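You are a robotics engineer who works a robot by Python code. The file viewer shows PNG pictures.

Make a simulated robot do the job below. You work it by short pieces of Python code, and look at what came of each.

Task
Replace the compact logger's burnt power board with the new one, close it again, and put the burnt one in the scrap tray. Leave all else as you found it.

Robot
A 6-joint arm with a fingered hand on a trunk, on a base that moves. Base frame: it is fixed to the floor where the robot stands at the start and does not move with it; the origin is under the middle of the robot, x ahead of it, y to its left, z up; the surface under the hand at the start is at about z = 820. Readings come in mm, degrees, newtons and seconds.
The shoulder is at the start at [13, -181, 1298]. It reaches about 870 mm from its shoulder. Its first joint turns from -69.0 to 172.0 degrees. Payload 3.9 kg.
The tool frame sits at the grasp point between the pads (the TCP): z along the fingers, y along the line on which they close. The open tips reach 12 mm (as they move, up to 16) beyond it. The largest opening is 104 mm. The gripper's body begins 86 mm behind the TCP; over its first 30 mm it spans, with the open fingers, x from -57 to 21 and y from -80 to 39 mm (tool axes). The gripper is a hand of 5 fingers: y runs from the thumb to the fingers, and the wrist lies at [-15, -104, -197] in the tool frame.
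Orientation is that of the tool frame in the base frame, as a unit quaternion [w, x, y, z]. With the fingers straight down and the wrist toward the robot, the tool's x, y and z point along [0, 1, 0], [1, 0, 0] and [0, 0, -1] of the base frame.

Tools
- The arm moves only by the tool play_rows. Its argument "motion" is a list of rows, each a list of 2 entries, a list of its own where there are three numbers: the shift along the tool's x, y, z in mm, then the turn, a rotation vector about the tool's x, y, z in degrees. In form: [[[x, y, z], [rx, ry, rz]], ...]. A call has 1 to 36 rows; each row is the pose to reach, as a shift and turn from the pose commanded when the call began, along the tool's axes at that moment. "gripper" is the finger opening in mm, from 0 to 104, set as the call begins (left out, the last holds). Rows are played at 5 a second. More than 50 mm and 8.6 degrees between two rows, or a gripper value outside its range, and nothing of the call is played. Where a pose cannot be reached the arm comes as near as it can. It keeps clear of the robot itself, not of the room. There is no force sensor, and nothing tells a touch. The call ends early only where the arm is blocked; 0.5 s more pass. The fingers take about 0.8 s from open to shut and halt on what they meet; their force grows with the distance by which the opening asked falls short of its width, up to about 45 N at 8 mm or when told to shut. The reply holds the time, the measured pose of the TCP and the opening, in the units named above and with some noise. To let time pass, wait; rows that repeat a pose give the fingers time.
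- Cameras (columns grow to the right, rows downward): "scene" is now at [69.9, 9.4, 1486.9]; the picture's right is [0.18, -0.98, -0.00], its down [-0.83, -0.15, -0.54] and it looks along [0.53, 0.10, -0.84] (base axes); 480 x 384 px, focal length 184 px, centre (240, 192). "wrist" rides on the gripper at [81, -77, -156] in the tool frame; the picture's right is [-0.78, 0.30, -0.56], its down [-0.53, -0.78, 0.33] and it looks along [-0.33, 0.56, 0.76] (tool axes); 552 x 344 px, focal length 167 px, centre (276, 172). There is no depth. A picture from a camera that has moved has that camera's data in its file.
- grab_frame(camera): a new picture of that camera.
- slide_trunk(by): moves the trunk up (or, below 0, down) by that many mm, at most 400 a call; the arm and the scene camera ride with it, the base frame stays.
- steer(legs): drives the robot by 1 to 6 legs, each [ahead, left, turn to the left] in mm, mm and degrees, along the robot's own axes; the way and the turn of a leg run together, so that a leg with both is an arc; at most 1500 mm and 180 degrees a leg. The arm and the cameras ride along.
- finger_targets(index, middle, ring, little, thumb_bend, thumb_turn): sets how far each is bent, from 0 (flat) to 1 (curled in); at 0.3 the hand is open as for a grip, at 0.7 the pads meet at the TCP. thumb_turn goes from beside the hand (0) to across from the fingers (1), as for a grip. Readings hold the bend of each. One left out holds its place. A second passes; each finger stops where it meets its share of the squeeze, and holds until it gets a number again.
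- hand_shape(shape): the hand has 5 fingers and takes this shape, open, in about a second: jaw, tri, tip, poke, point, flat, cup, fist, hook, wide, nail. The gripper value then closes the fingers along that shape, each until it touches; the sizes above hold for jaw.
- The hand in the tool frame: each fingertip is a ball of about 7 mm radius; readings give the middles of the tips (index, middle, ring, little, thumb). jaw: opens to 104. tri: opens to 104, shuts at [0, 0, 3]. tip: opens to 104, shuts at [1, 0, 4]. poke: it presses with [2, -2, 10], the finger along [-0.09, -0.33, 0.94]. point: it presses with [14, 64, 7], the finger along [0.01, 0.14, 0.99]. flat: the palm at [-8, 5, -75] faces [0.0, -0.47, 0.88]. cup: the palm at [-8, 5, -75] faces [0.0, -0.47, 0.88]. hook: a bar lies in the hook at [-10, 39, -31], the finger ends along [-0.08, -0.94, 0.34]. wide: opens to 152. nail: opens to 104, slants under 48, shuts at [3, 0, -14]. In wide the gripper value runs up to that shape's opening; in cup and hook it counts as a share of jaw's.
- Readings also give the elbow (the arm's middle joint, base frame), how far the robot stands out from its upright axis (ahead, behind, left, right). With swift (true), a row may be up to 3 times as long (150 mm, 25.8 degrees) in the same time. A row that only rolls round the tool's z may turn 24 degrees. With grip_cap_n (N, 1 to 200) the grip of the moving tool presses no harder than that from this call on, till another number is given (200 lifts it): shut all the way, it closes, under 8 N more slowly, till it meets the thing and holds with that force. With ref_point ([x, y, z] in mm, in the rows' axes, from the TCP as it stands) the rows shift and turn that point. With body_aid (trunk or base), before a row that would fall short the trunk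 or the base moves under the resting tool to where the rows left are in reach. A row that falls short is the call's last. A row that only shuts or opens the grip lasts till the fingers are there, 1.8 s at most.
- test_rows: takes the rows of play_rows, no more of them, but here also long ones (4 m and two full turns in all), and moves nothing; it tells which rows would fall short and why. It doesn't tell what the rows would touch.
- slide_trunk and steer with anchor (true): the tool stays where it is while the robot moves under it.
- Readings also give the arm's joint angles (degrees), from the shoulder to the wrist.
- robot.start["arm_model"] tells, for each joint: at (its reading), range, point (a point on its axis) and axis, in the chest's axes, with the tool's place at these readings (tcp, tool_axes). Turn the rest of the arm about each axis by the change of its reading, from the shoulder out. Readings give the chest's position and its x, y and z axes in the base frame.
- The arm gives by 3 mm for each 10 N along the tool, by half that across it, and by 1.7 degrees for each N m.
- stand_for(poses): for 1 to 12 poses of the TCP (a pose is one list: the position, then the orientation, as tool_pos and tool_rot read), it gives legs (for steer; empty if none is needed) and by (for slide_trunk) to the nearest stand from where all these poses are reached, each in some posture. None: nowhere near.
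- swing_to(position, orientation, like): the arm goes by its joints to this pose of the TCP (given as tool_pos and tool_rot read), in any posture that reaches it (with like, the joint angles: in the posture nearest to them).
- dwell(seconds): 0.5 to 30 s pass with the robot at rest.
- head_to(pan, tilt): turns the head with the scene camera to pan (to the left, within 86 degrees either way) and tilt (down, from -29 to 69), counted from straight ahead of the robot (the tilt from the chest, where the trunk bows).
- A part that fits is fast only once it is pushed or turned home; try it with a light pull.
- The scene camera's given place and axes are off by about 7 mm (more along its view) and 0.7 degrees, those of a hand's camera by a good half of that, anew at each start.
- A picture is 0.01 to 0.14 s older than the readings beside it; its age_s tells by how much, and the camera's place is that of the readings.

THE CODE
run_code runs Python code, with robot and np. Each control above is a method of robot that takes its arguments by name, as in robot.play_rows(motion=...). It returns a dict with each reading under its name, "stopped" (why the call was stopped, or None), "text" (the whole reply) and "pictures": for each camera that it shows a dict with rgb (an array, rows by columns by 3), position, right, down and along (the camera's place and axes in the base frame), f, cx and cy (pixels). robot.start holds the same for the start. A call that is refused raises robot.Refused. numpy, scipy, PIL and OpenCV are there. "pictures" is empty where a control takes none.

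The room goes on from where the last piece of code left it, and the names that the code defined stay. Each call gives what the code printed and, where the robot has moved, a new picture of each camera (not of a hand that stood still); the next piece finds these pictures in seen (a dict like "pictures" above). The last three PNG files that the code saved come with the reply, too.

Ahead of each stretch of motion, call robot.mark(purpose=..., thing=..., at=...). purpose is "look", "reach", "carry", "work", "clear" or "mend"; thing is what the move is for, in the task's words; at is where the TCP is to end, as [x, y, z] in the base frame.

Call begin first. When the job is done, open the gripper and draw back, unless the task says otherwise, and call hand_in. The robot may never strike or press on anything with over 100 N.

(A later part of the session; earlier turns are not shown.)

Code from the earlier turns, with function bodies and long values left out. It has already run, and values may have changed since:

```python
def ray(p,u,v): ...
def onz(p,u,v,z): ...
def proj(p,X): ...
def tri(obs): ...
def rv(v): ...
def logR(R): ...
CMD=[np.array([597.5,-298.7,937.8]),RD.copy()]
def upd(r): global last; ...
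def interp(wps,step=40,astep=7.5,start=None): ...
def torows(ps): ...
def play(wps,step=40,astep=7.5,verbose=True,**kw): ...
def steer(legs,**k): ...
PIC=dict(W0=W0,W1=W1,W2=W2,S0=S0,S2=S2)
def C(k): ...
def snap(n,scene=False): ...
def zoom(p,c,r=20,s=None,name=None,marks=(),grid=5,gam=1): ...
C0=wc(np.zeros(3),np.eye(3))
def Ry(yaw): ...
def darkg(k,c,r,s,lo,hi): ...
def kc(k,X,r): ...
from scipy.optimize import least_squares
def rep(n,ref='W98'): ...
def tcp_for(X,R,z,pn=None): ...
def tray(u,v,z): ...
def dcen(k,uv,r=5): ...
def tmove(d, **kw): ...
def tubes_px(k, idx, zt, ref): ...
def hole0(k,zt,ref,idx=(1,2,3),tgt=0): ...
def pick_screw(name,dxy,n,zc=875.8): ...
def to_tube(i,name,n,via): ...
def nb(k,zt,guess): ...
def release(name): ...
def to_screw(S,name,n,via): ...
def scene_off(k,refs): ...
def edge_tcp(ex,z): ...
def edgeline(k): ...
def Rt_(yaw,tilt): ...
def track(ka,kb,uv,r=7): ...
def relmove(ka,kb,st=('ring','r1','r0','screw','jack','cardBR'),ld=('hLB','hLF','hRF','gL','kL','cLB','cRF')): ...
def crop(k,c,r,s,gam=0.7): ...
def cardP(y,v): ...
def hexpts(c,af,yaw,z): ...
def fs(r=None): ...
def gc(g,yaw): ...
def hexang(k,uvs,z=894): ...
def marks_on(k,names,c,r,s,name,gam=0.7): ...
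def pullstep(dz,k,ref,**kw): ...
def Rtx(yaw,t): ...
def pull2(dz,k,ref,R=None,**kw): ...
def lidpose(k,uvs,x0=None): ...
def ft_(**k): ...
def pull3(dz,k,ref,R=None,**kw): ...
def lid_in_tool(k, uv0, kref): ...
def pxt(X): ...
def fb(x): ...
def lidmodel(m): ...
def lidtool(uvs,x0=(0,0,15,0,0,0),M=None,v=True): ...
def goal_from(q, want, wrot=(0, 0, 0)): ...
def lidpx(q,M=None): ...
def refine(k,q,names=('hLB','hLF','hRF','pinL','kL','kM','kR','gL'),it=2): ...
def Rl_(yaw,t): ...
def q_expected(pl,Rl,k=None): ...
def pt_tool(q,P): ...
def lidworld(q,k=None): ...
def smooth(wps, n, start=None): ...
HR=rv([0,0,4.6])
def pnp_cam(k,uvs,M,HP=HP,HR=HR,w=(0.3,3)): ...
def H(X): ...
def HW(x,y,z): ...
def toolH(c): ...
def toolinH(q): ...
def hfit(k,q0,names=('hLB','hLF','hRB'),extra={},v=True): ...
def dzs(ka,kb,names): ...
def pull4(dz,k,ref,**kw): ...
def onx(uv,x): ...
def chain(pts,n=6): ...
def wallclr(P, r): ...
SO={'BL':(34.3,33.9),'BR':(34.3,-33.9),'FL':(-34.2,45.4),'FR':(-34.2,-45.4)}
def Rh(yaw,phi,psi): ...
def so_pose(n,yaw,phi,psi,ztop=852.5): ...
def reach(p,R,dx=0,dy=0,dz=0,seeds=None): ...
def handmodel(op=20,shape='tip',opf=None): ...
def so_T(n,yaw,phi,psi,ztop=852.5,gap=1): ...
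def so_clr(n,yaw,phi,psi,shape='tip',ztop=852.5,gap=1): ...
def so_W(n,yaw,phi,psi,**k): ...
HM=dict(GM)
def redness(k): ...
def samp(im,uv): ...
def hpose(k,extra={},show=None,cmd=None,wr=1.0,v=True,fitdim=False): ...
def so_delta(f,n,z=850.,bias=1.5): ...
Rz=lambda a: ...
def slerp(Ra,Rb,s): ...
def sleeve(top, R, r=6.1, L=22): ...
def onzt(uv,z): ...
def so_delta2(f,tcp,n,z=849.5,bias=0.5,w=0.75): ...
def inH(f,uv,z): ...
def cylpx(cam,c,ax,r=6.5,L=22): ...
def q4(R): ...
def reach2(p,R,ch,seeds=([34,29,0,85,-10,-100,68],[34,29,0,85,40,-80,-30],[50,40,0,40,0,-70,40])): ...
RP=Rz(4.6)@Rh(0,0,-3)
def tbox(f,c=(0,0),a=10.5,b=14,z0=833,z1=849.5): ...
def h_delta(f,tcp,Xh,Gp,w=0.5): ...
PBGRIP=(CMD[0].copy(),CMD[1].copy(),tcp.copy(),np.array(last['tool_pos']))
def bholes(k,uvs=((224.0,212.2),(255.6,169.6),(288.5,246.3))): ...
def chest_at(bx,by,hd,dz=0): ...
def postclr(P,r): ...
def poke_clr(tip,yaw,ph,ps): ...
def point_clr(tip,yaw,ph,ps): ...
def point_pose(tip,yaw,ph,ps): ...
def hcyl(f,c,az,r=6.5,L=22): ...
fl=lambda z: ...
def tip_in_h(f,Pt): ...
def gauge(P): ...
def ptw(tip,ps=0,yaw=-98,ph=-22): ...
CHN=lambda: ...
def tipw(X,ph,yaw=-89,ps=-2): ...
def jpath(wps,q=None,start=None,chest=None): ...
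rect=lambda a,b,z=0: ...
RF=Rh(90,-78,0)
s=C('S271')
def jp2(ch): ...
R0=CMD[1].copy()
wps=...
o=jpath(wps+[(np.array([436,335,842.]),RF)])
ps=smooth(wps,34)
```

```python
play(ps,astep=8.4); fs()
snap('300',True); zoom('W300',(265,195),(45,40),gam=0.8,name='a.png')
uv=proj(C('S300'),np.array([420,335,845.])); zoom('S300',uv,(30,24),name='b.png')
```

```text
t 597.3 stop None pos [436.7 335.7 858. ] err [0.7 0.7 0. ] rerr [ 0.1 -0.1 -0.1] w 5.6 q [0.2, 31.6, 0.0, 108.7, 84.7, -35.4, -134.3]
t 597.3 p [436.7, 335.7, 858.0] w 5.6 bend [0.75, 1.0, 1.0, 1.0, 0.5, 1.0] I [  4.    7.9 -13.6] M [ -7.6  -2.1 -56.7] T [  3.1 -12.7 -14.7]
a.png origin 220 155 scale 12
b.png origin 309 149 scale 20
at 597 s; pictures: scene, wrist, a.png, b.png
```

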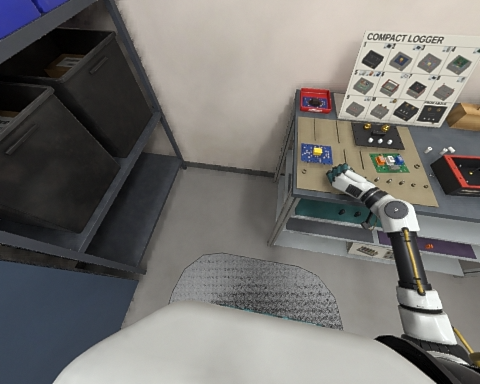

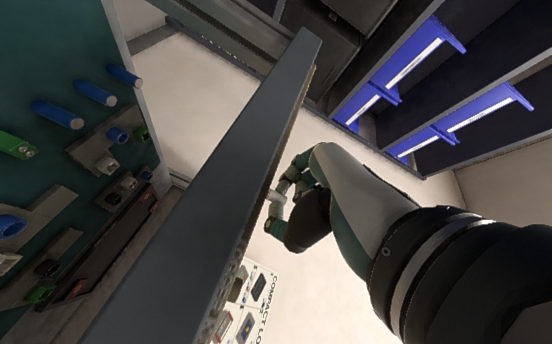

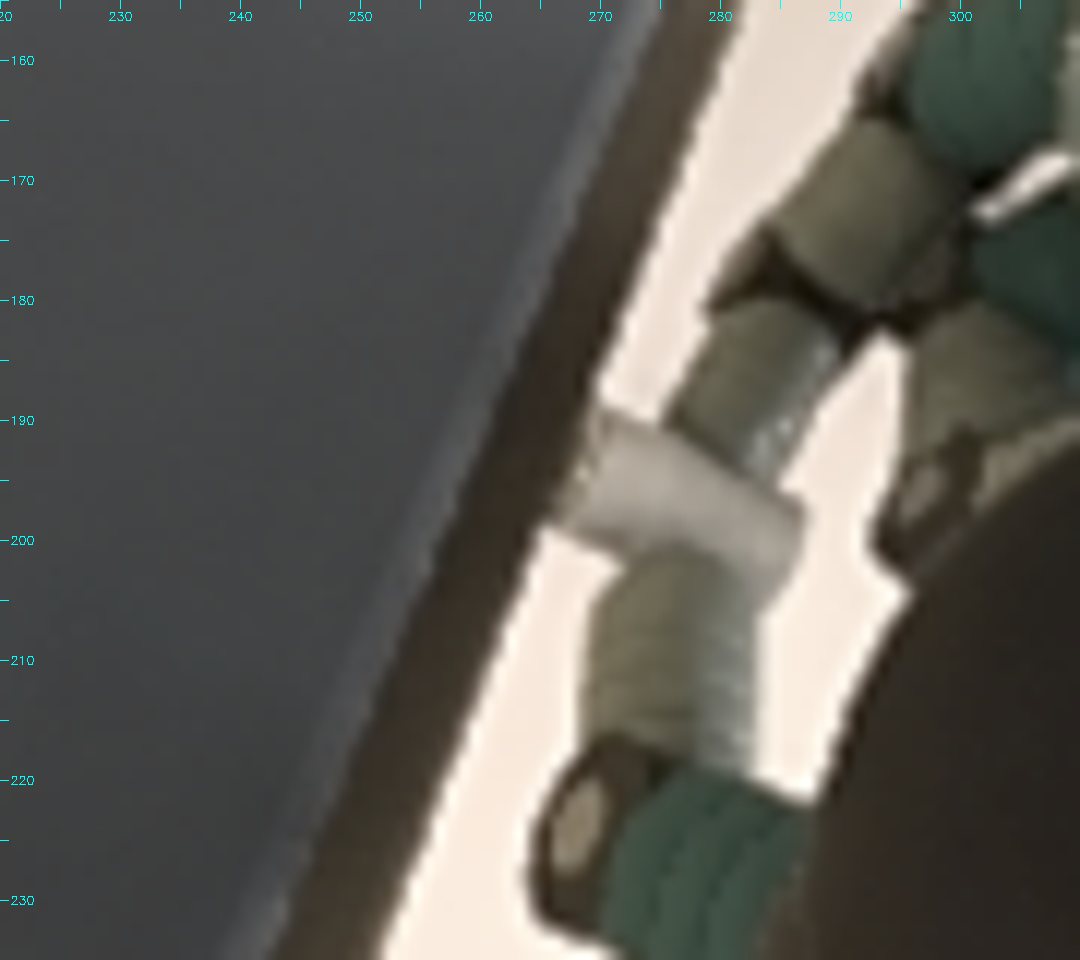

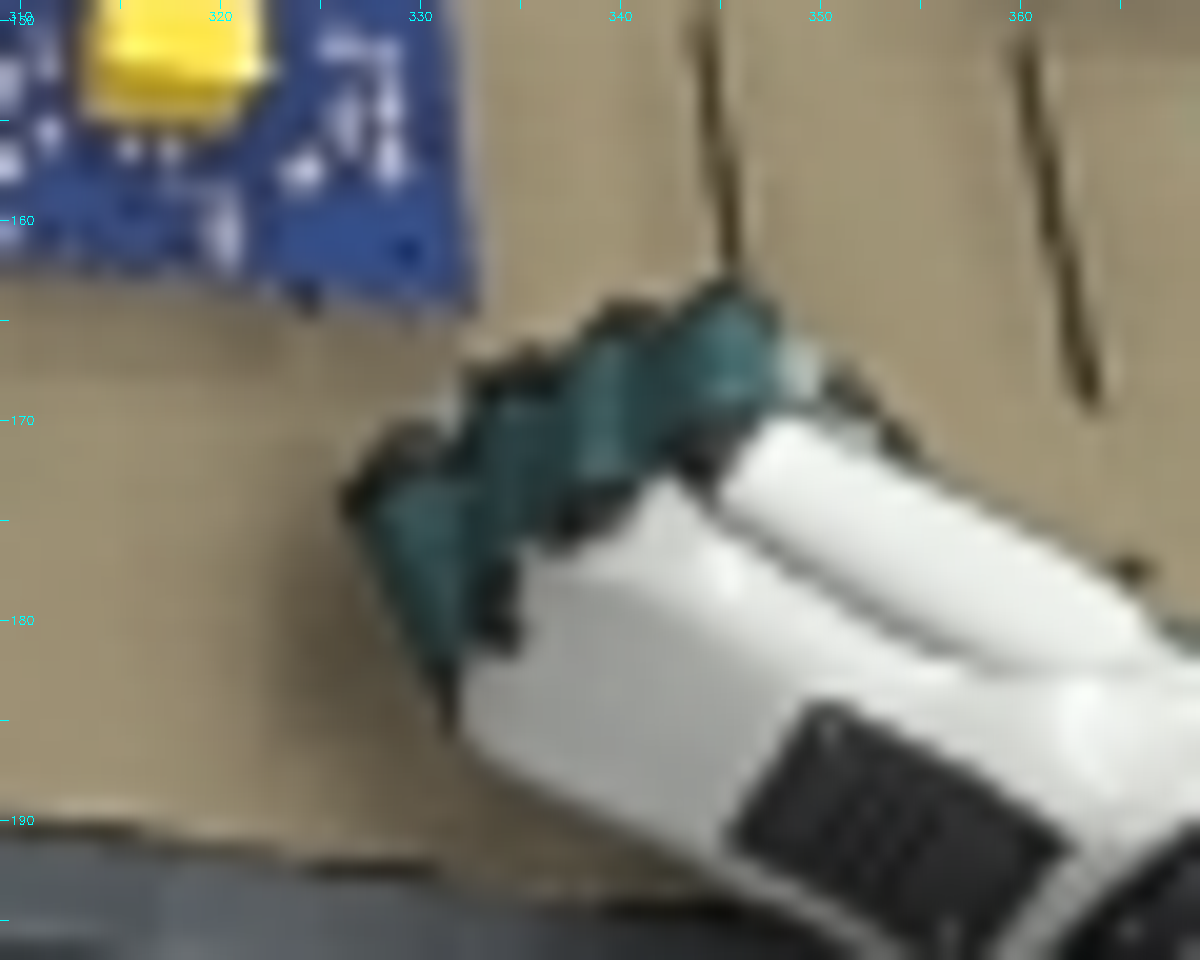

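```python
p=C('W300')
for uv in ((267.3,194),(252,233),(282,155)):
    d=ray(p,*uv); print([np.round(p['position']+d*(x-p['position'][0])/d[0],1).tolist() for x in (345,349)])
print(track('W298','W300',np.array([286.,200.]),4))
p0=CMD[0].copy()
play([(np.r_[p0[:2],z],RF) for z in (853,849,846,844.5,844)]); fs()
snap('301',True); zoom('W301',(275,195),(35,30),gam=0.8,name='a.png')
```

```text
[[345.0, 296.1, 827.6], [349.0, 298.0, 828.4]]
[[345.0, 273.2, 827.4], [349.0, 274.1, 828.2]]
[[345.0, 326.9, 827.5], [349.0, 330.3, 828.3]]
[ 16.24 -12.01]
t 598.5 stop None pos [436.4 335.6 843.6] err [ 0.4  0.6 -0.4] rerr [ 0.1 -0.1 -0.1] w 5.6 q [0.4, 30.8, 0.0, 106.5, 87.1, -35.6, -138.0]
t 598.5 p [436.4, 335.6, 843.6] w 5.6 bend [0.75, 1.0, 1.0, 1.0, 0.5, 1.0] I [  4.    7.9 -13.6] M [ -7.6  -2.1 -56.7] T [  3.1 -12.7 -14.7]
a.png origin 240 165 scale 16
at 599 s; pictures: scene, wrist, a.png
```

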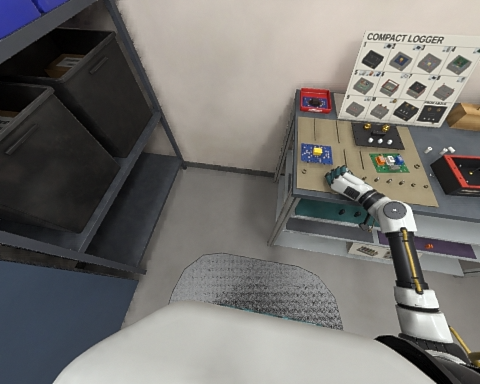

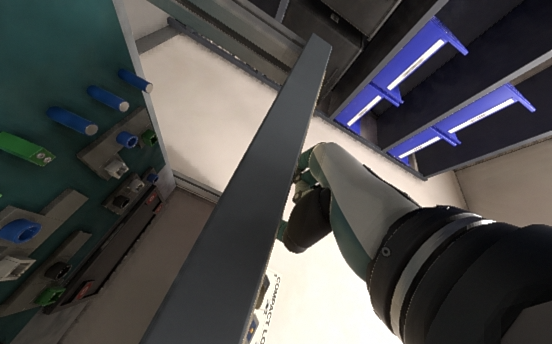

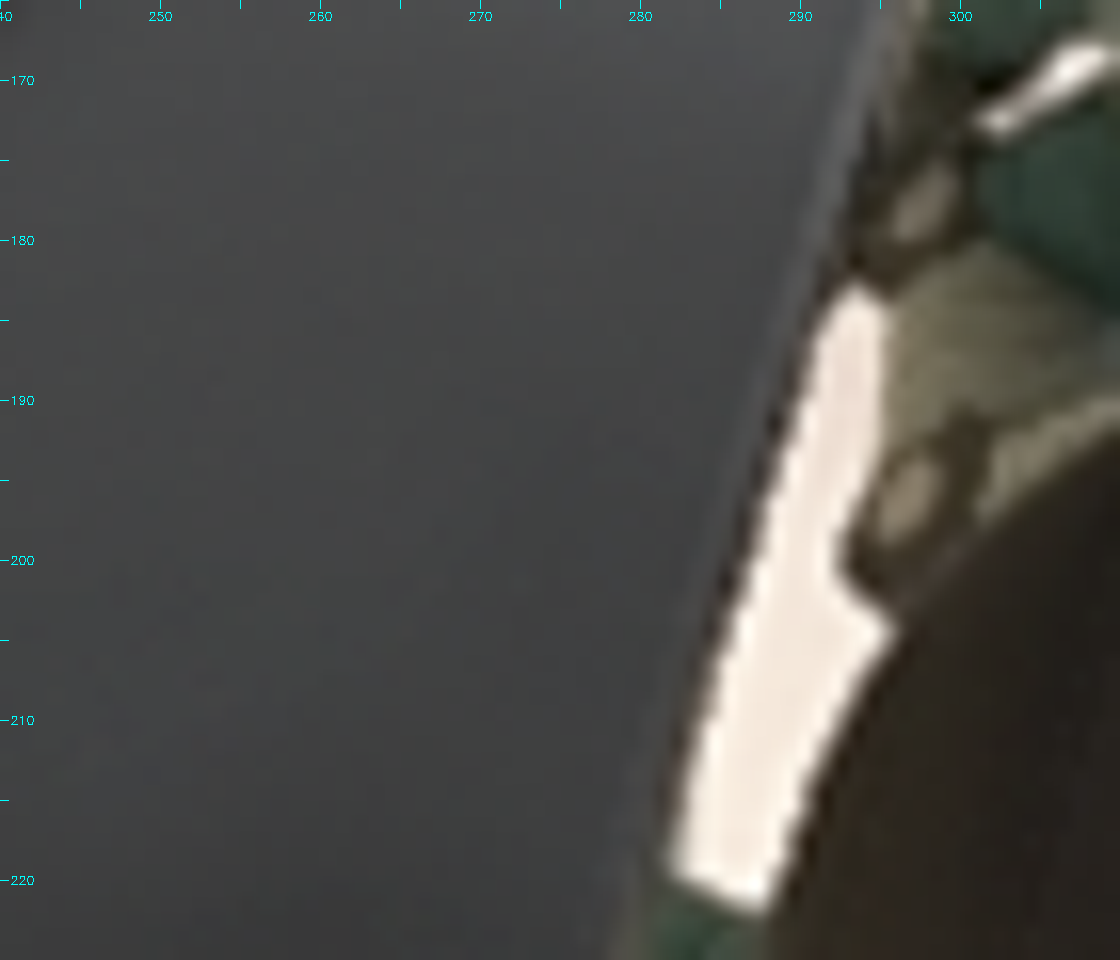

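```python
robot.mark(purpose='clear',thing='standoff',at=[420,335,900])
play([(CMD[0],RF)],gripper=32); fs()
p0=CMD[0].copy()
play([(p0+[-5,0,1],RF),(p0+[-11,0,7],RF),(p0+[-14,0,22],RF),(p0+[-14,0,40],Rh(88,-75,0)),(p0+[-8,5,56],Rh(84,-70,0))]); fs()
snap('302',True); zoom('W302',(245,195),(60,50),gam=0.8,name='a.png')
```

```text
t 600.0 stop None pos [436.4 335.5 843.8] err [ 0.4  0.5 -0.2] rerr [ 0.1 -0.1 -0.1] w 32.6 q [0.4, 30.8, 0.0, 106.5, 87.0, -35.6, -138.0]
t 600.0 p [436.4, 335.5, 843.8] w 32.6 bend [0.69, 0.93, 0.95, 0.97, 0.5, 1.0] I [  1.6  23.2 -12.9] M [ -8.9  -2.8 -48.3] T [  2.  -24.2 -15.6]
t 601.5 stop None pos [429.6 339.7 900.3] err [ 1.6 -0.3  0.3] rerr [-0.1 -0.   0.1] w 32.3 q [0.6, 28.7, 0.0, 119.8, 57.2, -42.9, -102.3]
t 601.5 p [429.6, 339.7, 900.3] w 32.3 bend [0.69, 0.93, 0.95, 0.96, 0.5, 1.0] I [  1.6  23.2 -12.9] M [ -8.9  -2.8 -48.3] T [  2.  -24.2 -15.6]
a.png origin 185 145 scale 10
at 602 s; pictures: scene, wrist, a.png
```

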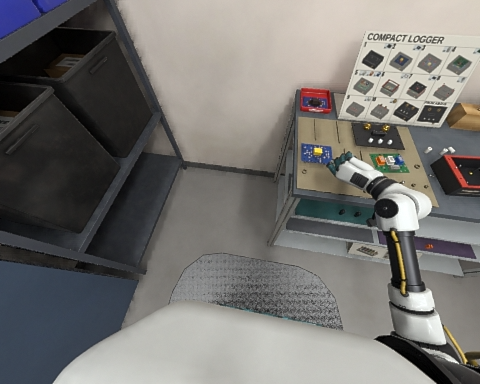

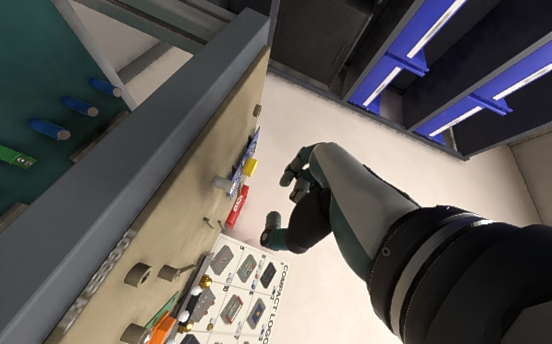

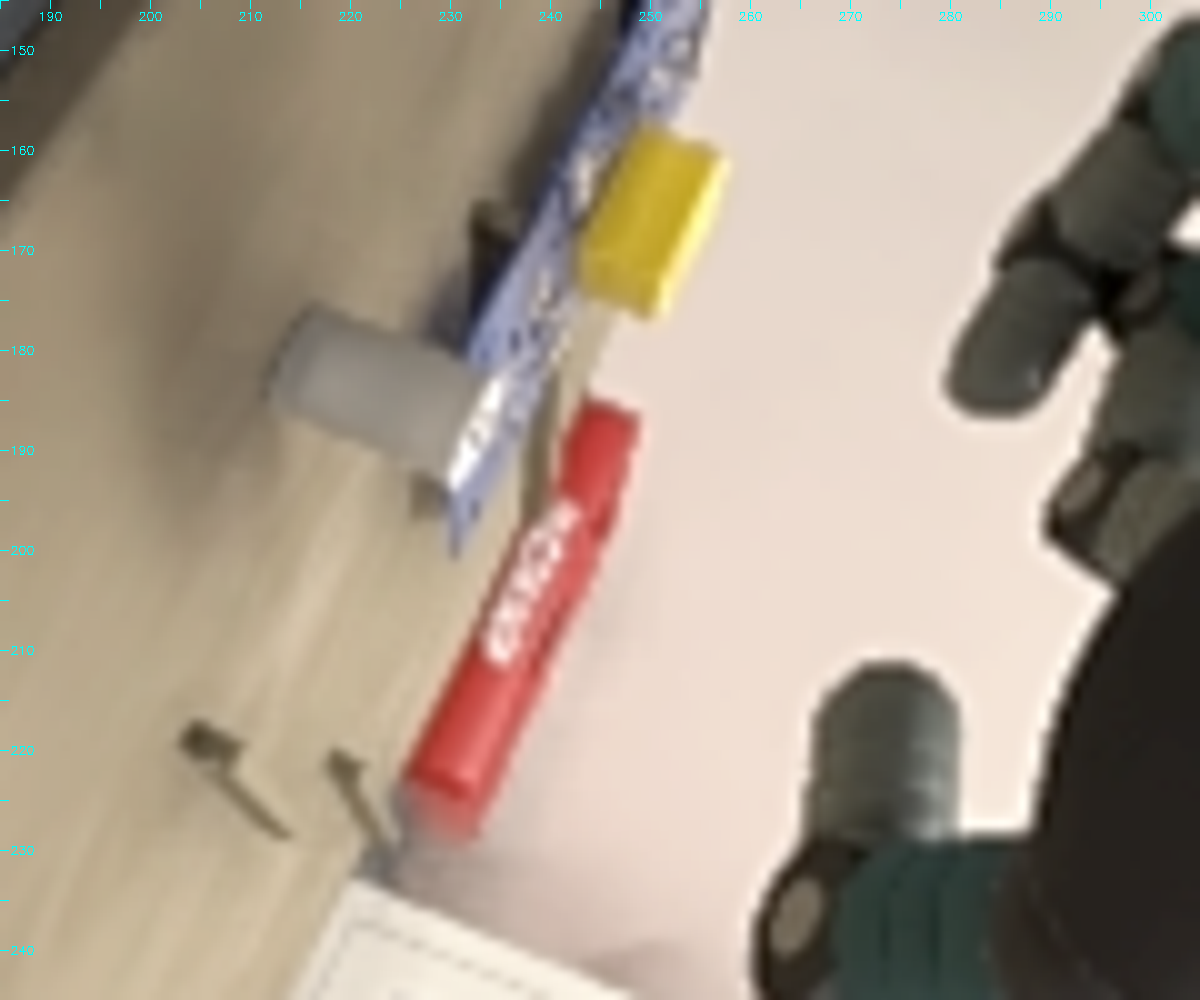

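```python
BL=tri([(C('W276'),189.7,250.3),(C('W271'),99,202.7)]); BRh=tri([(C('W276'),218,290.7),(C('W271'),102,268.7)]); print(BL,BRh)
zb=(BL[0][2]+BRh[0][2])/2; FL=onz(C('W276'),114,300,zb); print(FL)
mid=(BL[0]+BRh[0])/2; yawb=np.degrees(np.arctan2(*(BL[0]-BRh[0])[1::-1]))-90; NB=mid-Rz(yawb)@np.array([34.5,0,0]); print(NB,yawb,Rz(-yawb)@(FL-NB))
SA=onz(C('W302'),232.6,188,850); print('sleeve A',tri([(C('W302'),232.6,188)]+[(C('W302'),232.6,188)])[0] if False else SA)
RPn=Rz(yawb)@Rh(0,0,-3); tg=NB+[0,0,13.5]
R0=CMD[1].copy()
wps=[(np.array([455,370,912.]),slerp(R0,RPn,.45)),(np.array([495,398,910.]),slerp(R0,RPn,.9)),(tg+[0,0,48],RPn)]
o=jpath(wps+[(tg,RPn)]); print(max(x[0] for x in o),min(x[2] for x in o),o[-1])
print(robot.test_rows(motion=torows(interp(wps+[(tg,RPn)],60,8.5)))['text'])
```

```text
(array([542.7 , 440.65, 835.88]), [array([-0.2,  0.4]), array([ 0.5, -0.3])]) (array([542.34, 372.74, 836.44]), [array([-0.1,  0.2]), array([ 0.2, -0.2])])
[474.91 453.01 836.16]
[508.02 406.87 836.16] -0.2982548165268071 [-33.36  45.97   0.  ]
sleeve A [422.03 333.41 850.  ]
0.0 (67, 'bench', 14) (np.float64(0.0), [34, -7, 85, -7, -76, 1], (96, 'bench', 13))
every row is in reach
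fingertips at the last pose, as now bent (base frame): [[532.0, 410.0, 864.0], [503.0, 399.0, 897.0], [498.0, 383.0, 904.0], [497.0, 372.0, 911.0], [484.0, 410.0, 863.0]]
at 602 s; pictures: scene, wrist
```

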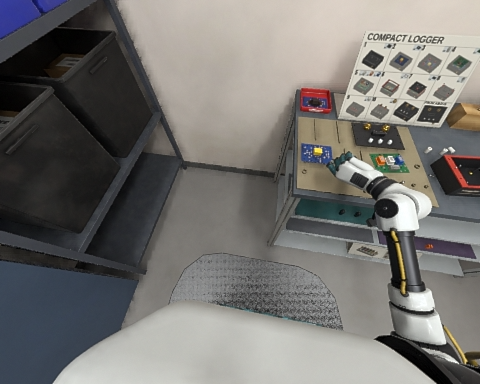

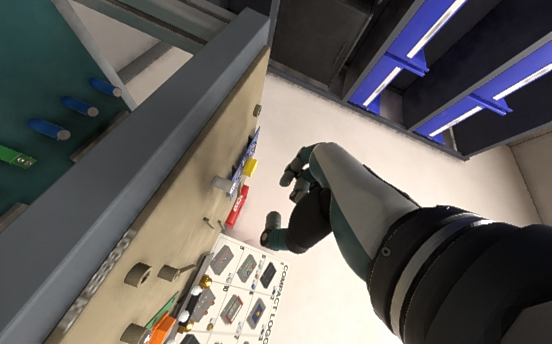

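```python
robot.mark(purpose='reach',thing='new power board',at=[float(v) for v in tg])
upd(robot.hand_shape(shape='tri'))
play(smooth(wps[:2]+[(tg+[0,0,30],RPn)],20),astep=8.4,gripper=34,grip_cap_n=200); fs()
snap('303')
BM={'FL':(-34.2,45.7,0),'FR':(-34.2,-45.7,0),'BL':(34.3,34.0,0),'BR':(34.3,-34.0,0)}
def bpose(k,R0,t0,names=('FL','FR','BL','BR'),extra={},wr=1.0,M=None,v=True):
    # board (top face, centre) in the tool frame from its holes; R0,t0 = first guess
    M=M or BM; x=np.zeros(6)
    T=lambda x,P:(np.atleast_2d(P)@(R0@rv(x[3:])).T)+t0+x[:3]
    for it in range(2):
        uvs=dict(extra)
        for n in names:
            c=dcen(k,pxt(T(x,np.array(M[n],float)))[0]-.5,5)
            if c is not None: uvs[n]=c+.5
        P=np.array([M[n] for n in uvs],float); U=np.array(list(uvs.values()),float)
        s=least_squares(lambda x:np.r_[(pxt(T(x,P))-U).ravel(),x[3:]*0.3*wr,x[:3]*0.02],x); x=s.x
    if v: print(k,'board in tool',np.round(t0+x[:3],1),'rot',np.round(x[3:],1),'res',np.abs(s.fun[:-6]).max().round(2),{n:np.round(u,1).tolist() for n,u in uvs.items()})
    return R0@rv(x[3:]),t0+x[:3]
Rb,tb=bpose('W303',CMD[1].T@Rz(yawb),CMD[1].T@(NB-CMD[0]),names=('FL','FR','BL'),wr=5)
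fb=lambda P:np.atleast_2d(P)@Rb.T+tb
def bbox(fb): return [pxt(fb(rect(45,57.5))),pxt(fb(rect(10.5,14))),pxt(fb(rect(10.5,14,16.5)))]+[pxt(fb(np.array(v,float)))[0] for v in BM.values()]
zoom('W303',(250,205),(60,55),name='a.png',marks=bbox(fb))
```

```text
t 606.9 stop None pos [510.3 408.7 879.9] err [2.3 1.8 0.2] rerr [ 0.1  0.2 -0.2] w 32.9 q [35.9, -8.0, 0.0, 88.3, -8.3, -80.7, 0.5]
t 606.9 p [510.3, 408.7, 879.9] w 32.9 bend [0.57, 0.57, 0.95, 0.96, 0.58, 1.0] I [ 7.5 24.   4.7] M [-7.7 24.6  4.2] T [ -1.1 -25.3   3.1]
W303 board in tool [-1.3 -3.4 42.5] rot [-0.   0.   0.2] res 0.29 {'FL': [215.8, 218.8], 'FR': [277.1, 248.3], 'BL': [245.8, 177.3]}
a.png origin 190 150 scale 9
at 607 s; pictures: scene, wrist, a.png
```

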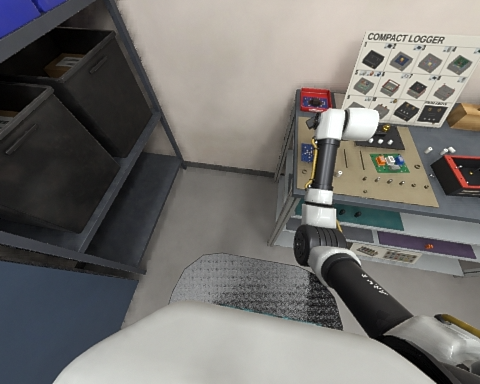

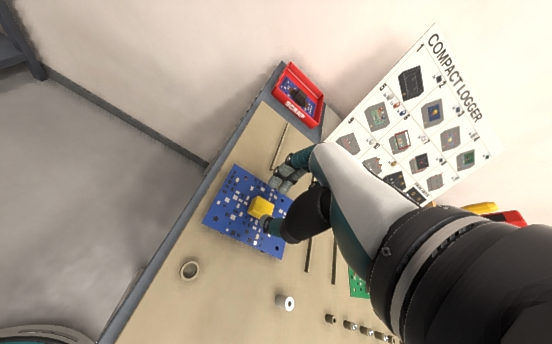

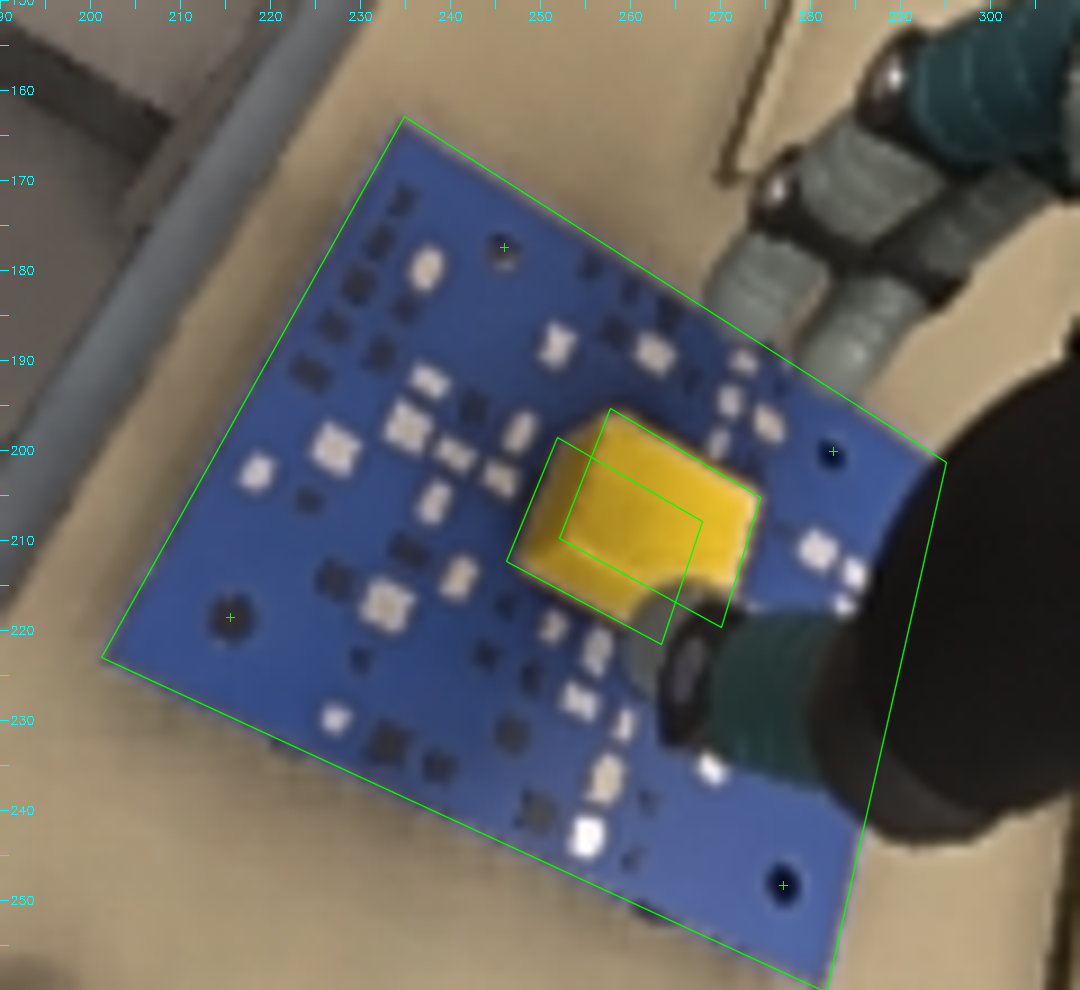

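```python
Rr,tr=bpose('W270',Rh(0,0,-3).T,np.array([0,0,15.]),names=(),extra=dict(FL=(224.0,212.2),BL=(255.6,169.6),BR=(293,194.7),FR=(288.5,246.3)),wr=1)
Rb,tb=bpose('W303',CMD[1].T@Rz(yawb),CMD[1].T@(NB-CMD[0]),wr=5)
d=CMD[1]@(tb-tr); print(d); tgt=CMD[0]+d
play(smooth([(tgt+[0,0,15],CMD[1]),(tgt,CMD[1])],5)); fs()
snap('304'); Rb,tb=bpose('W304',Rb,tr,wr=5); print(CMD[1]@(tb-tr))
zoom('W304',(260,205),(60,55),name='a.png',marks=bbox(fb))
```

```text
W270 board in tool [-1.4  0.2 17.9] rot [ 0.7 -0.1 -0.3] res 0.29 {'FL': [224.0, 212.2], 'BL': [255.6, 169.6], 'BR': [293.0, 194.7], 'FR': [288.5, 246.3]}
W303 board in tool [-1.5 -3.3 43.1] rot [0.  0.1 0.1] res 0.36 {'FL': [215.8, 218.8], 'FR': [277.1, 248.3], 'BL': [245.8, 177.3], 'BR': [282.3, 200.6]}
[ -2.14  -0.11 -25.38]
t 608.2 stop None pos [507.  409.9 852.8] err [ 1.1  3.1 -1.5] rerr [ 0.1  0.2 -0.2] w 32.9 q [33.6, -7.9, 0.0, 86.7, -8.2, -76.8, 0.7]
t 608.2 p [507.0, 409.9, 852.8] w 32.9 bend [0.57, 0.57, 0.95, 0.96, 0.58, 1.0] I [ 7.5 24.   4.7] M [-7.7 24.6  4.2] T [ -1.1 -25.3   3.1]
W304 board in tool [-5.4  9.6 30.2] rot [-1.  -0.1  1.6] res 6.22 {'FL': [224.1, 212.9], 'FR': [290.5, 232.8], 'BL': [255.2, 169.2], 'BR': [293.2, 194.8]}
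[ 10.03  -4.06 -11.82]
a.png origin 200 150 scale 9
at 608 s; pictures: scene, wrist, a.png
```

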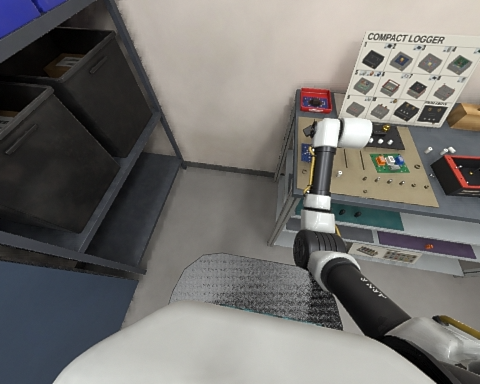

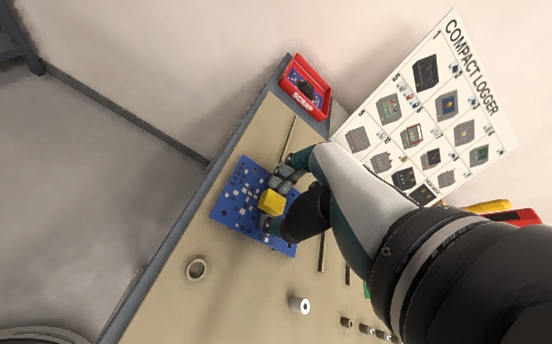

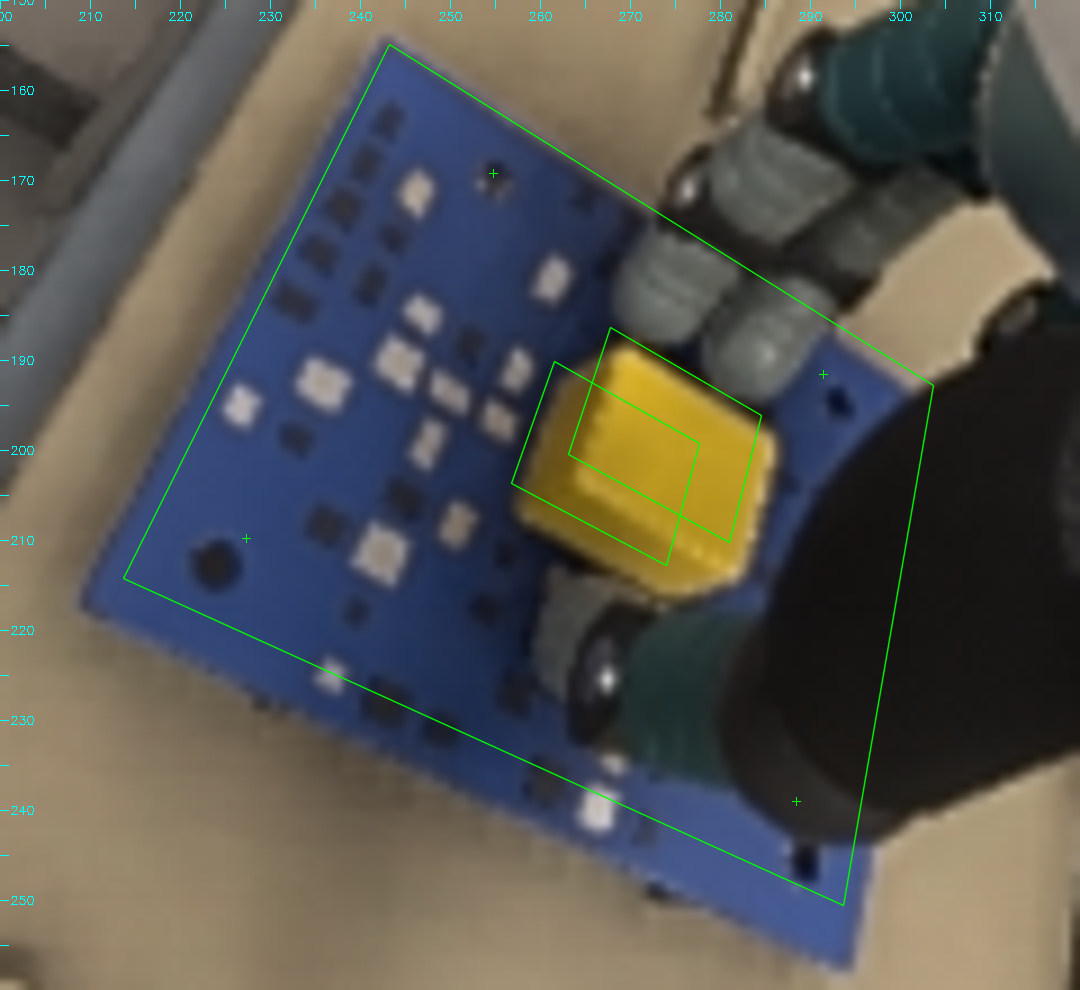

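```python
play([(CMD[0],CMD[1])],gripper=0,grip_cap_n=5); fs()
robot.mark(purpose='carry',thing='new power board',at=[float(v) for v in PBGRIP[0]])
p0=CMD[0].copy()
play([(p0+[0,0,z],CMD[1]) for z in (3,9,18,30)]); fs()
snap('305'); Rb,tb=bpose('W305',Rr,tr,names=(),extra=dict(FL=(224.0,212.2),BL=(255.6,169.6),BR=(293,194.7),FR=(288.5,246.3)),v=False)
zoom('W305',(260,205),(60,55),name='a.png',marks=bbox(fb))
```

```text
t 609.4 stop None pos [507.  409.9 853.2] err [ 1.1  3.1 -1.1] rerr [ 0.  -0.1 -0.2] w 17.2 q [33.7, -7.9, 0.0, 86.7, -8.2, -76.9, 0.7]
t 609.4 p [507.0, 409.9, 853.2] w 17.2 bend [0.63, 0.63, 0.96, 0.97, 0.63, 1.0] I [ 9.5 15.7  4. ] M [-9.4 15.3  3.5] T [  0.3 -17.2   3.1]
t 610.6 stop None pos [506.1 407.1 884. ] err [ 0.2  0.3 -0.3] rerr [ 0.  -0.1 -0.2] w 17.2 q [35.9, -8.0, 0.0, 89.2, -8.3, -81.5, 0.3]
t 610.6 p [506.1, 407.1, 884.0] w 17.2 bend [0.63, 0.63, 1.0, 1.0, 0.64, 1.0] I [ 7.8 15.7  4.3] M [-9.4 15.3  3.5] T [  0.3 -17.2   3.1]
a.png origin 200 150 scale 9
at 611 s; pictures: scene, wrist, a.png
```

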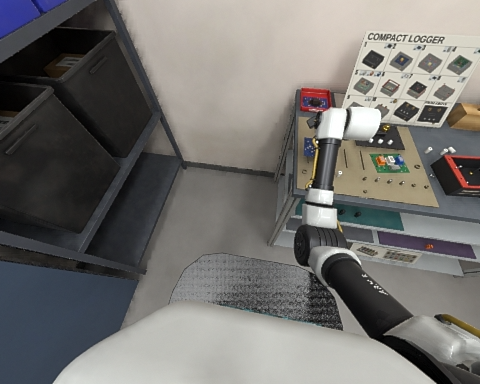

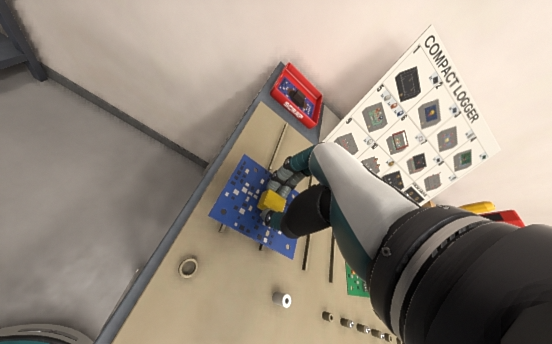

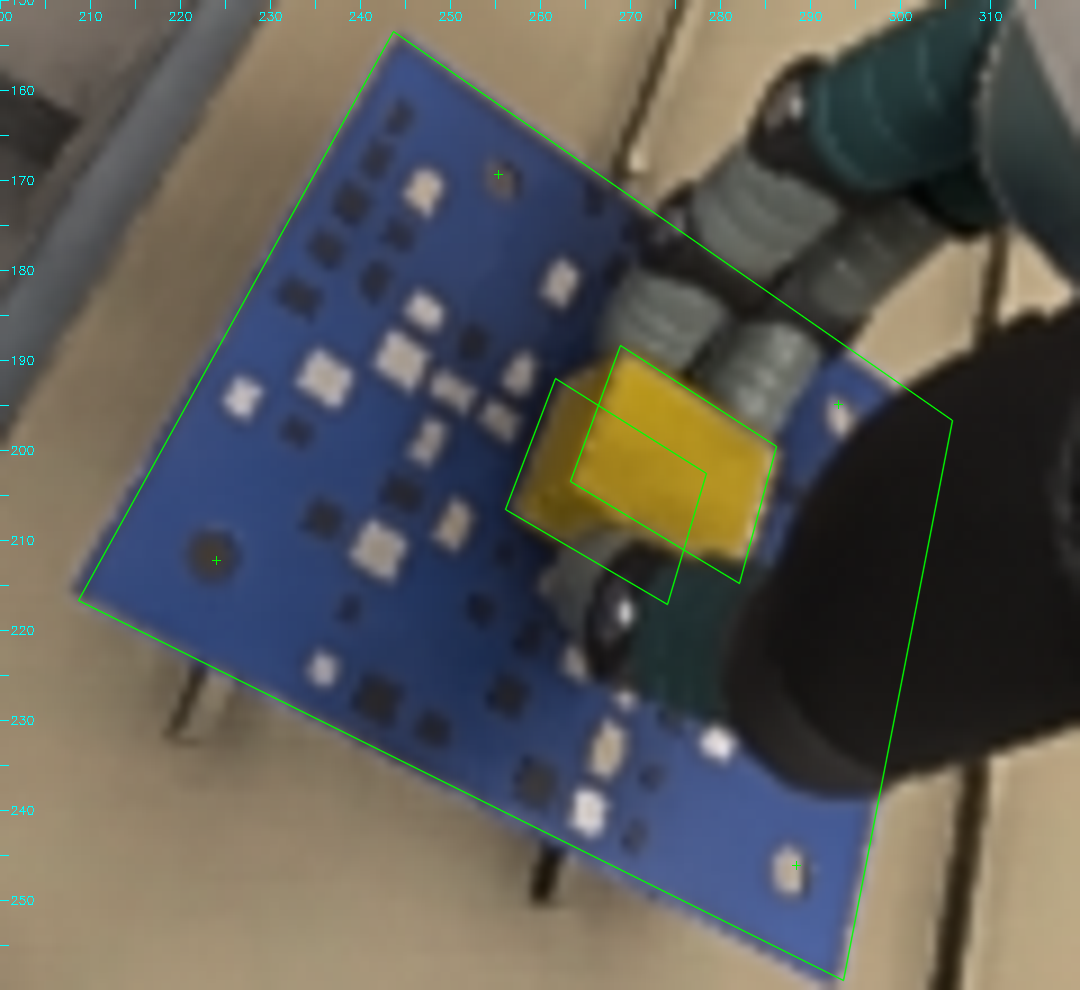

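```python
R0=CMD[1].copy()
wps=[(np.array([500,385,915.]),R0),(np.array([440,230,925.]),slerp(R0,RP,.6)),(np.array([378,74,925.]),RP)]
o=jpath(wps); print(max(x[0] for x in o),min(x[2] for x in o),o[-1])
play(smooth(wps,14)); r=steer([[97,-182,0.2]]); fs()
snap('306'); tcp,f=hpose('W306',show='a.png')
```

```text
0.0 (130, 'bench', 2) (np.float64(0.0), [8, 69, 98, 68, -57, 3], (133, 'logger', 13))
t 613.8 stop None pos [379.2  74.8 924.1] err [ 1.2  0.8 -0.9] rerr [ 0.1 -0.3 -0.1] w 16.7 q [7.7, 68.8, 0.0, 99.1, 66.6, -57.4, 4.5]
None [-15.7, 404.6, -0.1] [473.6, -110.6, 925.5] [0.019, 0.679, 0.734, 0.022] [545.0, 308.0, 284.0, 578.0] [-27.7, 398.6, 1204.8]
t 616.1 p [473.6, -110.6, 925.5] w 16.7 bend [0.63, 0.63, 1.0, 1.0, 0.64, 1.0] I [ 7.8 15.7  4.3] M [-9.4 15.3  3.5] T [ -1.4 -16.4   2.5]
W306 TCP in housing [ -0.4  -2.  927. ] cmd [  1.1  -1.8 925.1] rot [-0.1  0.   0.1] med res 0.07 96 ['hLB', 'hLF'] 
a.png origin 190 125 scale 7
at 616 s; pictures: scene, wrist, a.png
```

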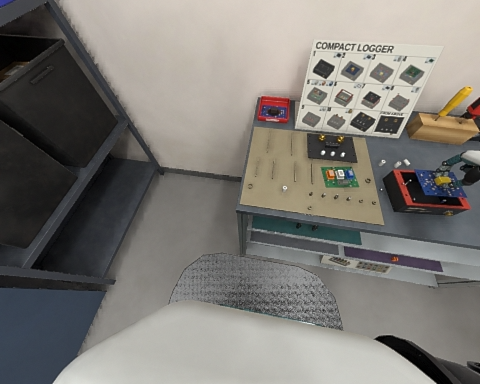

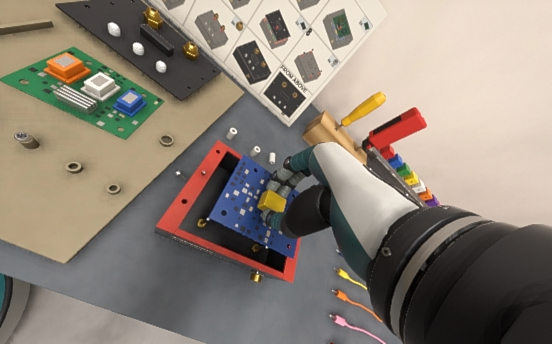

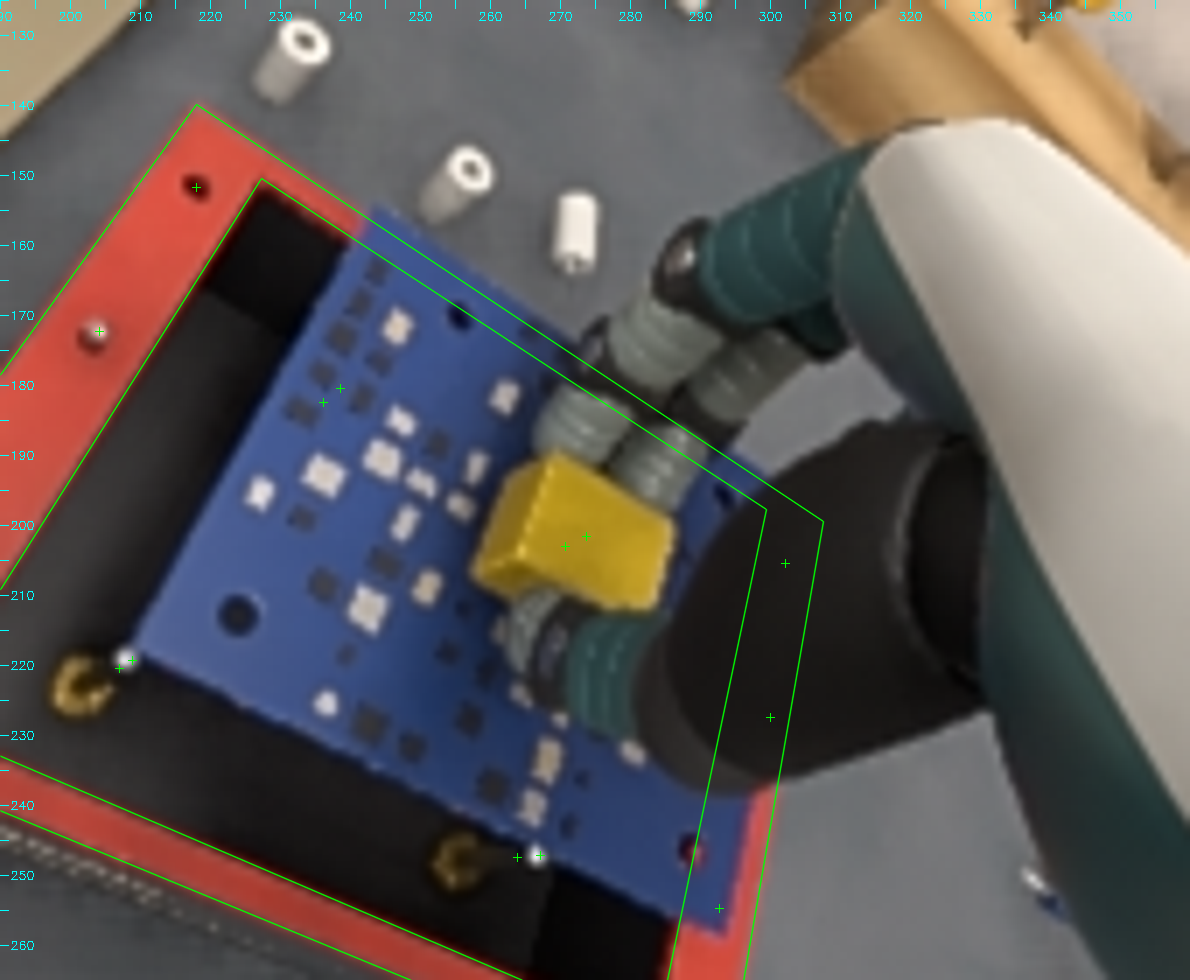

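```python
def frame(f):
    t=f(np.zeros(3))[0]; return (f(np.eye(3))-t).T,t
def rel_board(f,Rb,tb):
    Rh_,th=frame(f); return Rh_.T@(tb-th)+[0,0,879],logR(Rh_.T@Rb)
_,f269=hpose('W269',cmd=(PBGRIP[0]+[0,0,13],PBGRIP[1])); print([track('W269','W270',np.array(u)).round(2) for u in ((236.5,192),(243,211),(247,170.5),(266,239.5))])
ref=rel_board(f269,Rr,tr); print('old board on posts',np.round(ref,1))
Rb,tb=bpose('W306',Rr,tr,names=('FL','BL','BR'),extra=dict(FR=(288.6,246.4)))
cur=rel_board(f,Rb,tb); print('new',np.round(cur,1))
```

```text
W269 TCP in housing [ -0.7   1.5 861.2] cmd [  1.2   2.  858.4] rot [-0.1  0.1 -0. ] med res 0.09 111 ['hLB', 'hLF', 'hRF'] 
[array([ 0.02, -0.18], dtype=float32), array([0.  , 0.04], dtype=float32), array([  12.77, -193.97], dtype=float32), array([-1.04, 15.73], dtype=float32)]
old board on posts [[  0.4   0.2 843.4]
 [  0.8  -0.2  -0.2]]
W306 board in tool [-5.1 -0.6 21. ] rot [-3.8 -0.9 -3.4] res 4.7 {'FR': [288.6, 246.4], 'FL': [224.0, 213.0], 'BL': [255.6, 170.3], 'BR': [297.9, 203.1]}
new [[  0.3  -7.  906.1]
 [ -3.   -1.3  -3.8]]
at 616 s; pictures: none, as the robot has not moved
```

```python
def bcen(k,uv,r=4):
    PIC['_inv']=dict(rgb=255-PIC[k]['rgb']); c=dcen('_inv',np.array(uv)-.5,r); return None if c is None else c+.5
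def onplane(uv,R,t,z=0):
    d=C0['along']+(uv[0]-276)/C0['f']*C0['right']+(uv[1]-172)/C0['f']*C0['down']; n=R[:,2]
    s=(z+n@(t-C0['position']))/(n@d); return R.T@(C0['position']+s*d-t)
R3,t3=bpose('W303',Rh(0,0,-3).T,np.array([-1.5,-3.3,43.1]),wr=3)
BF=[onplane(bcen('W303',uv),R3,t3) for uv in [(237.5,180),(227.5,200),(218.5,202.5),(233,217.5),(227.5,230),(255.3,243),(257.5,236.5),(252,188.5),(241,214),(237.7,192.5)]]
def bpose2(k,R0,t0,wr=0.3,holes=('FL','BL'),v=True):
    x=np.zeros(6); T=lambda x,P:(np.atleast_2d(P)@(R0@rv(x[3:])).T)+t0+x[:3]
    for it in range(2):
        P=[];U=[]
        for X in BF:
            u=pxt(T(x,X))[0]; c=bcen(k,u,3)
            if c is not None and np.linalg.norm(c-u)<2.5: P.append(X);U.append(c)
        for n in holes:
            u=pxt(T(x,np.array(BM[n],float)))[0]; c=dcen(k,u-.5,3)
            if c is not None and np.linalg.norm(c+.5-u)<2: P.append(BM[n]);U.append(c+.5)
        P=np.array(P,float);U=np.array(U)
        s=least_squares(lambda x:np.r_[(pxt(T(x,P))-U).ravel(),x[3:]*0.3*wr,x[:3]*0.02],x,loss='soft_l1',f_scale=0.2); x=s.x
    if v: print(k,'board in tool',np.round(t0+x[:3],1),'rot',np.round(x[3:],1),'res',np.abs(s.fun[:-6]).max().round(2),len(P))
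    return R0@rv(x[3:]),t0+x[:3]
bpose2('W305',Rr,tr); Rb,tb=bpose2('W306',Rr,tr,holes=('FL','BL','BR','FR'))
cur=rel_board(f,Rb,tb); print('new',np.round(cur,1)); print({n:pxt(fb(np.array(v,float)))[0].round(1) for n,v in BM.items()})
```

```text
W303 board in tool [-1.5 -3.3 43. ] rot [0.1 0.1 0.2] res 0.36 {'FL': [215.8, 218.8], 'FR': [277.1, 248.3], 'BL': [245.8, 177.3], 'BR': [282.3, 200.6]}
W305 board in tool [-1.4 -0.5 17.3] rot [-0.1 -0.3 -1.2] res 1.27 12
W306 board in tool [-2.  -0.4 17.9] rot [ 0.3 -0.2 -0.1] res 0.96 14
new [[  0.2  -3.9 909.1]
 [  1.1  -0.6  -0.5]]
{'FL': array([224.2, 212.9]), 'FR': array([288.5, 246.8]), 'BL': array([255.7, 170. ]), 'BR': array([293.4, 195.6])}
at 616 s; pictures: none, as the robot has not moved
```

```python
def board_go(cur,ref,z):
    d=HR@np.r_[ref[0][:2]-cur[0][:2],z-cur[0][2]]; return CMD[0]+d,HR@rv((ref[1]-cur[1])*[0.5,0.5,1])@HR.T@CMD[1]
pg,Rg=board_go(cur,ref,866.)
play(smooth([(pg+[0,0,22],Rg),(pg,Rg)],7)); fs()
snap('307'); tcp,f=hpose('W307'); Rb,tb=bpose2('W307',Rb,tb); cur=rel_board(f,Rb,tb); print('new',np.round(cur,1))
zoom('W307',(260,205),(55,55),name='a.png',gam=0.7,marks=[pxt(f(np.array(HM['p'+n],float)))[0] for n in SO])
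```

```text
t 617.9 stop None pos [ 473.8 -107.1  881.3] err [-0.  -0.  -0.7] rerr [ 0.2 -0.2 -0.4] w 16.7 q [7.3, 61.9, 0.0, 96.8, 61.3, -56.9, 1.5]
t 617.9 p [473.8, -107.1, 881.3] w 16.7 bend [0.63, 0.63, 1.0, 1.0, 0.64, 1.0] I [ 7.8 15.7  4.3] M [-9.4 15.3  3.5] T [  0.5 -16.7   2.9]
W307 TCP in housing [  0.    2.6 883.5] cmd [  1.3   2.2 882. ] rot [-0.2  0.1  0.4] med res 0.08 119 ['hLB', 'hLF', 'hRF'] 
W307 board in tool [-1.6 -0.6 17.6] rot [0.8 0.5 0.1] res 0.64 12
new [[  0.4   1.  865.9]
 [  1.9   0.   -0.4]]
a.png origin 205 150 scale 9
at 618 s; pictures: scene, wrist, a.png
```

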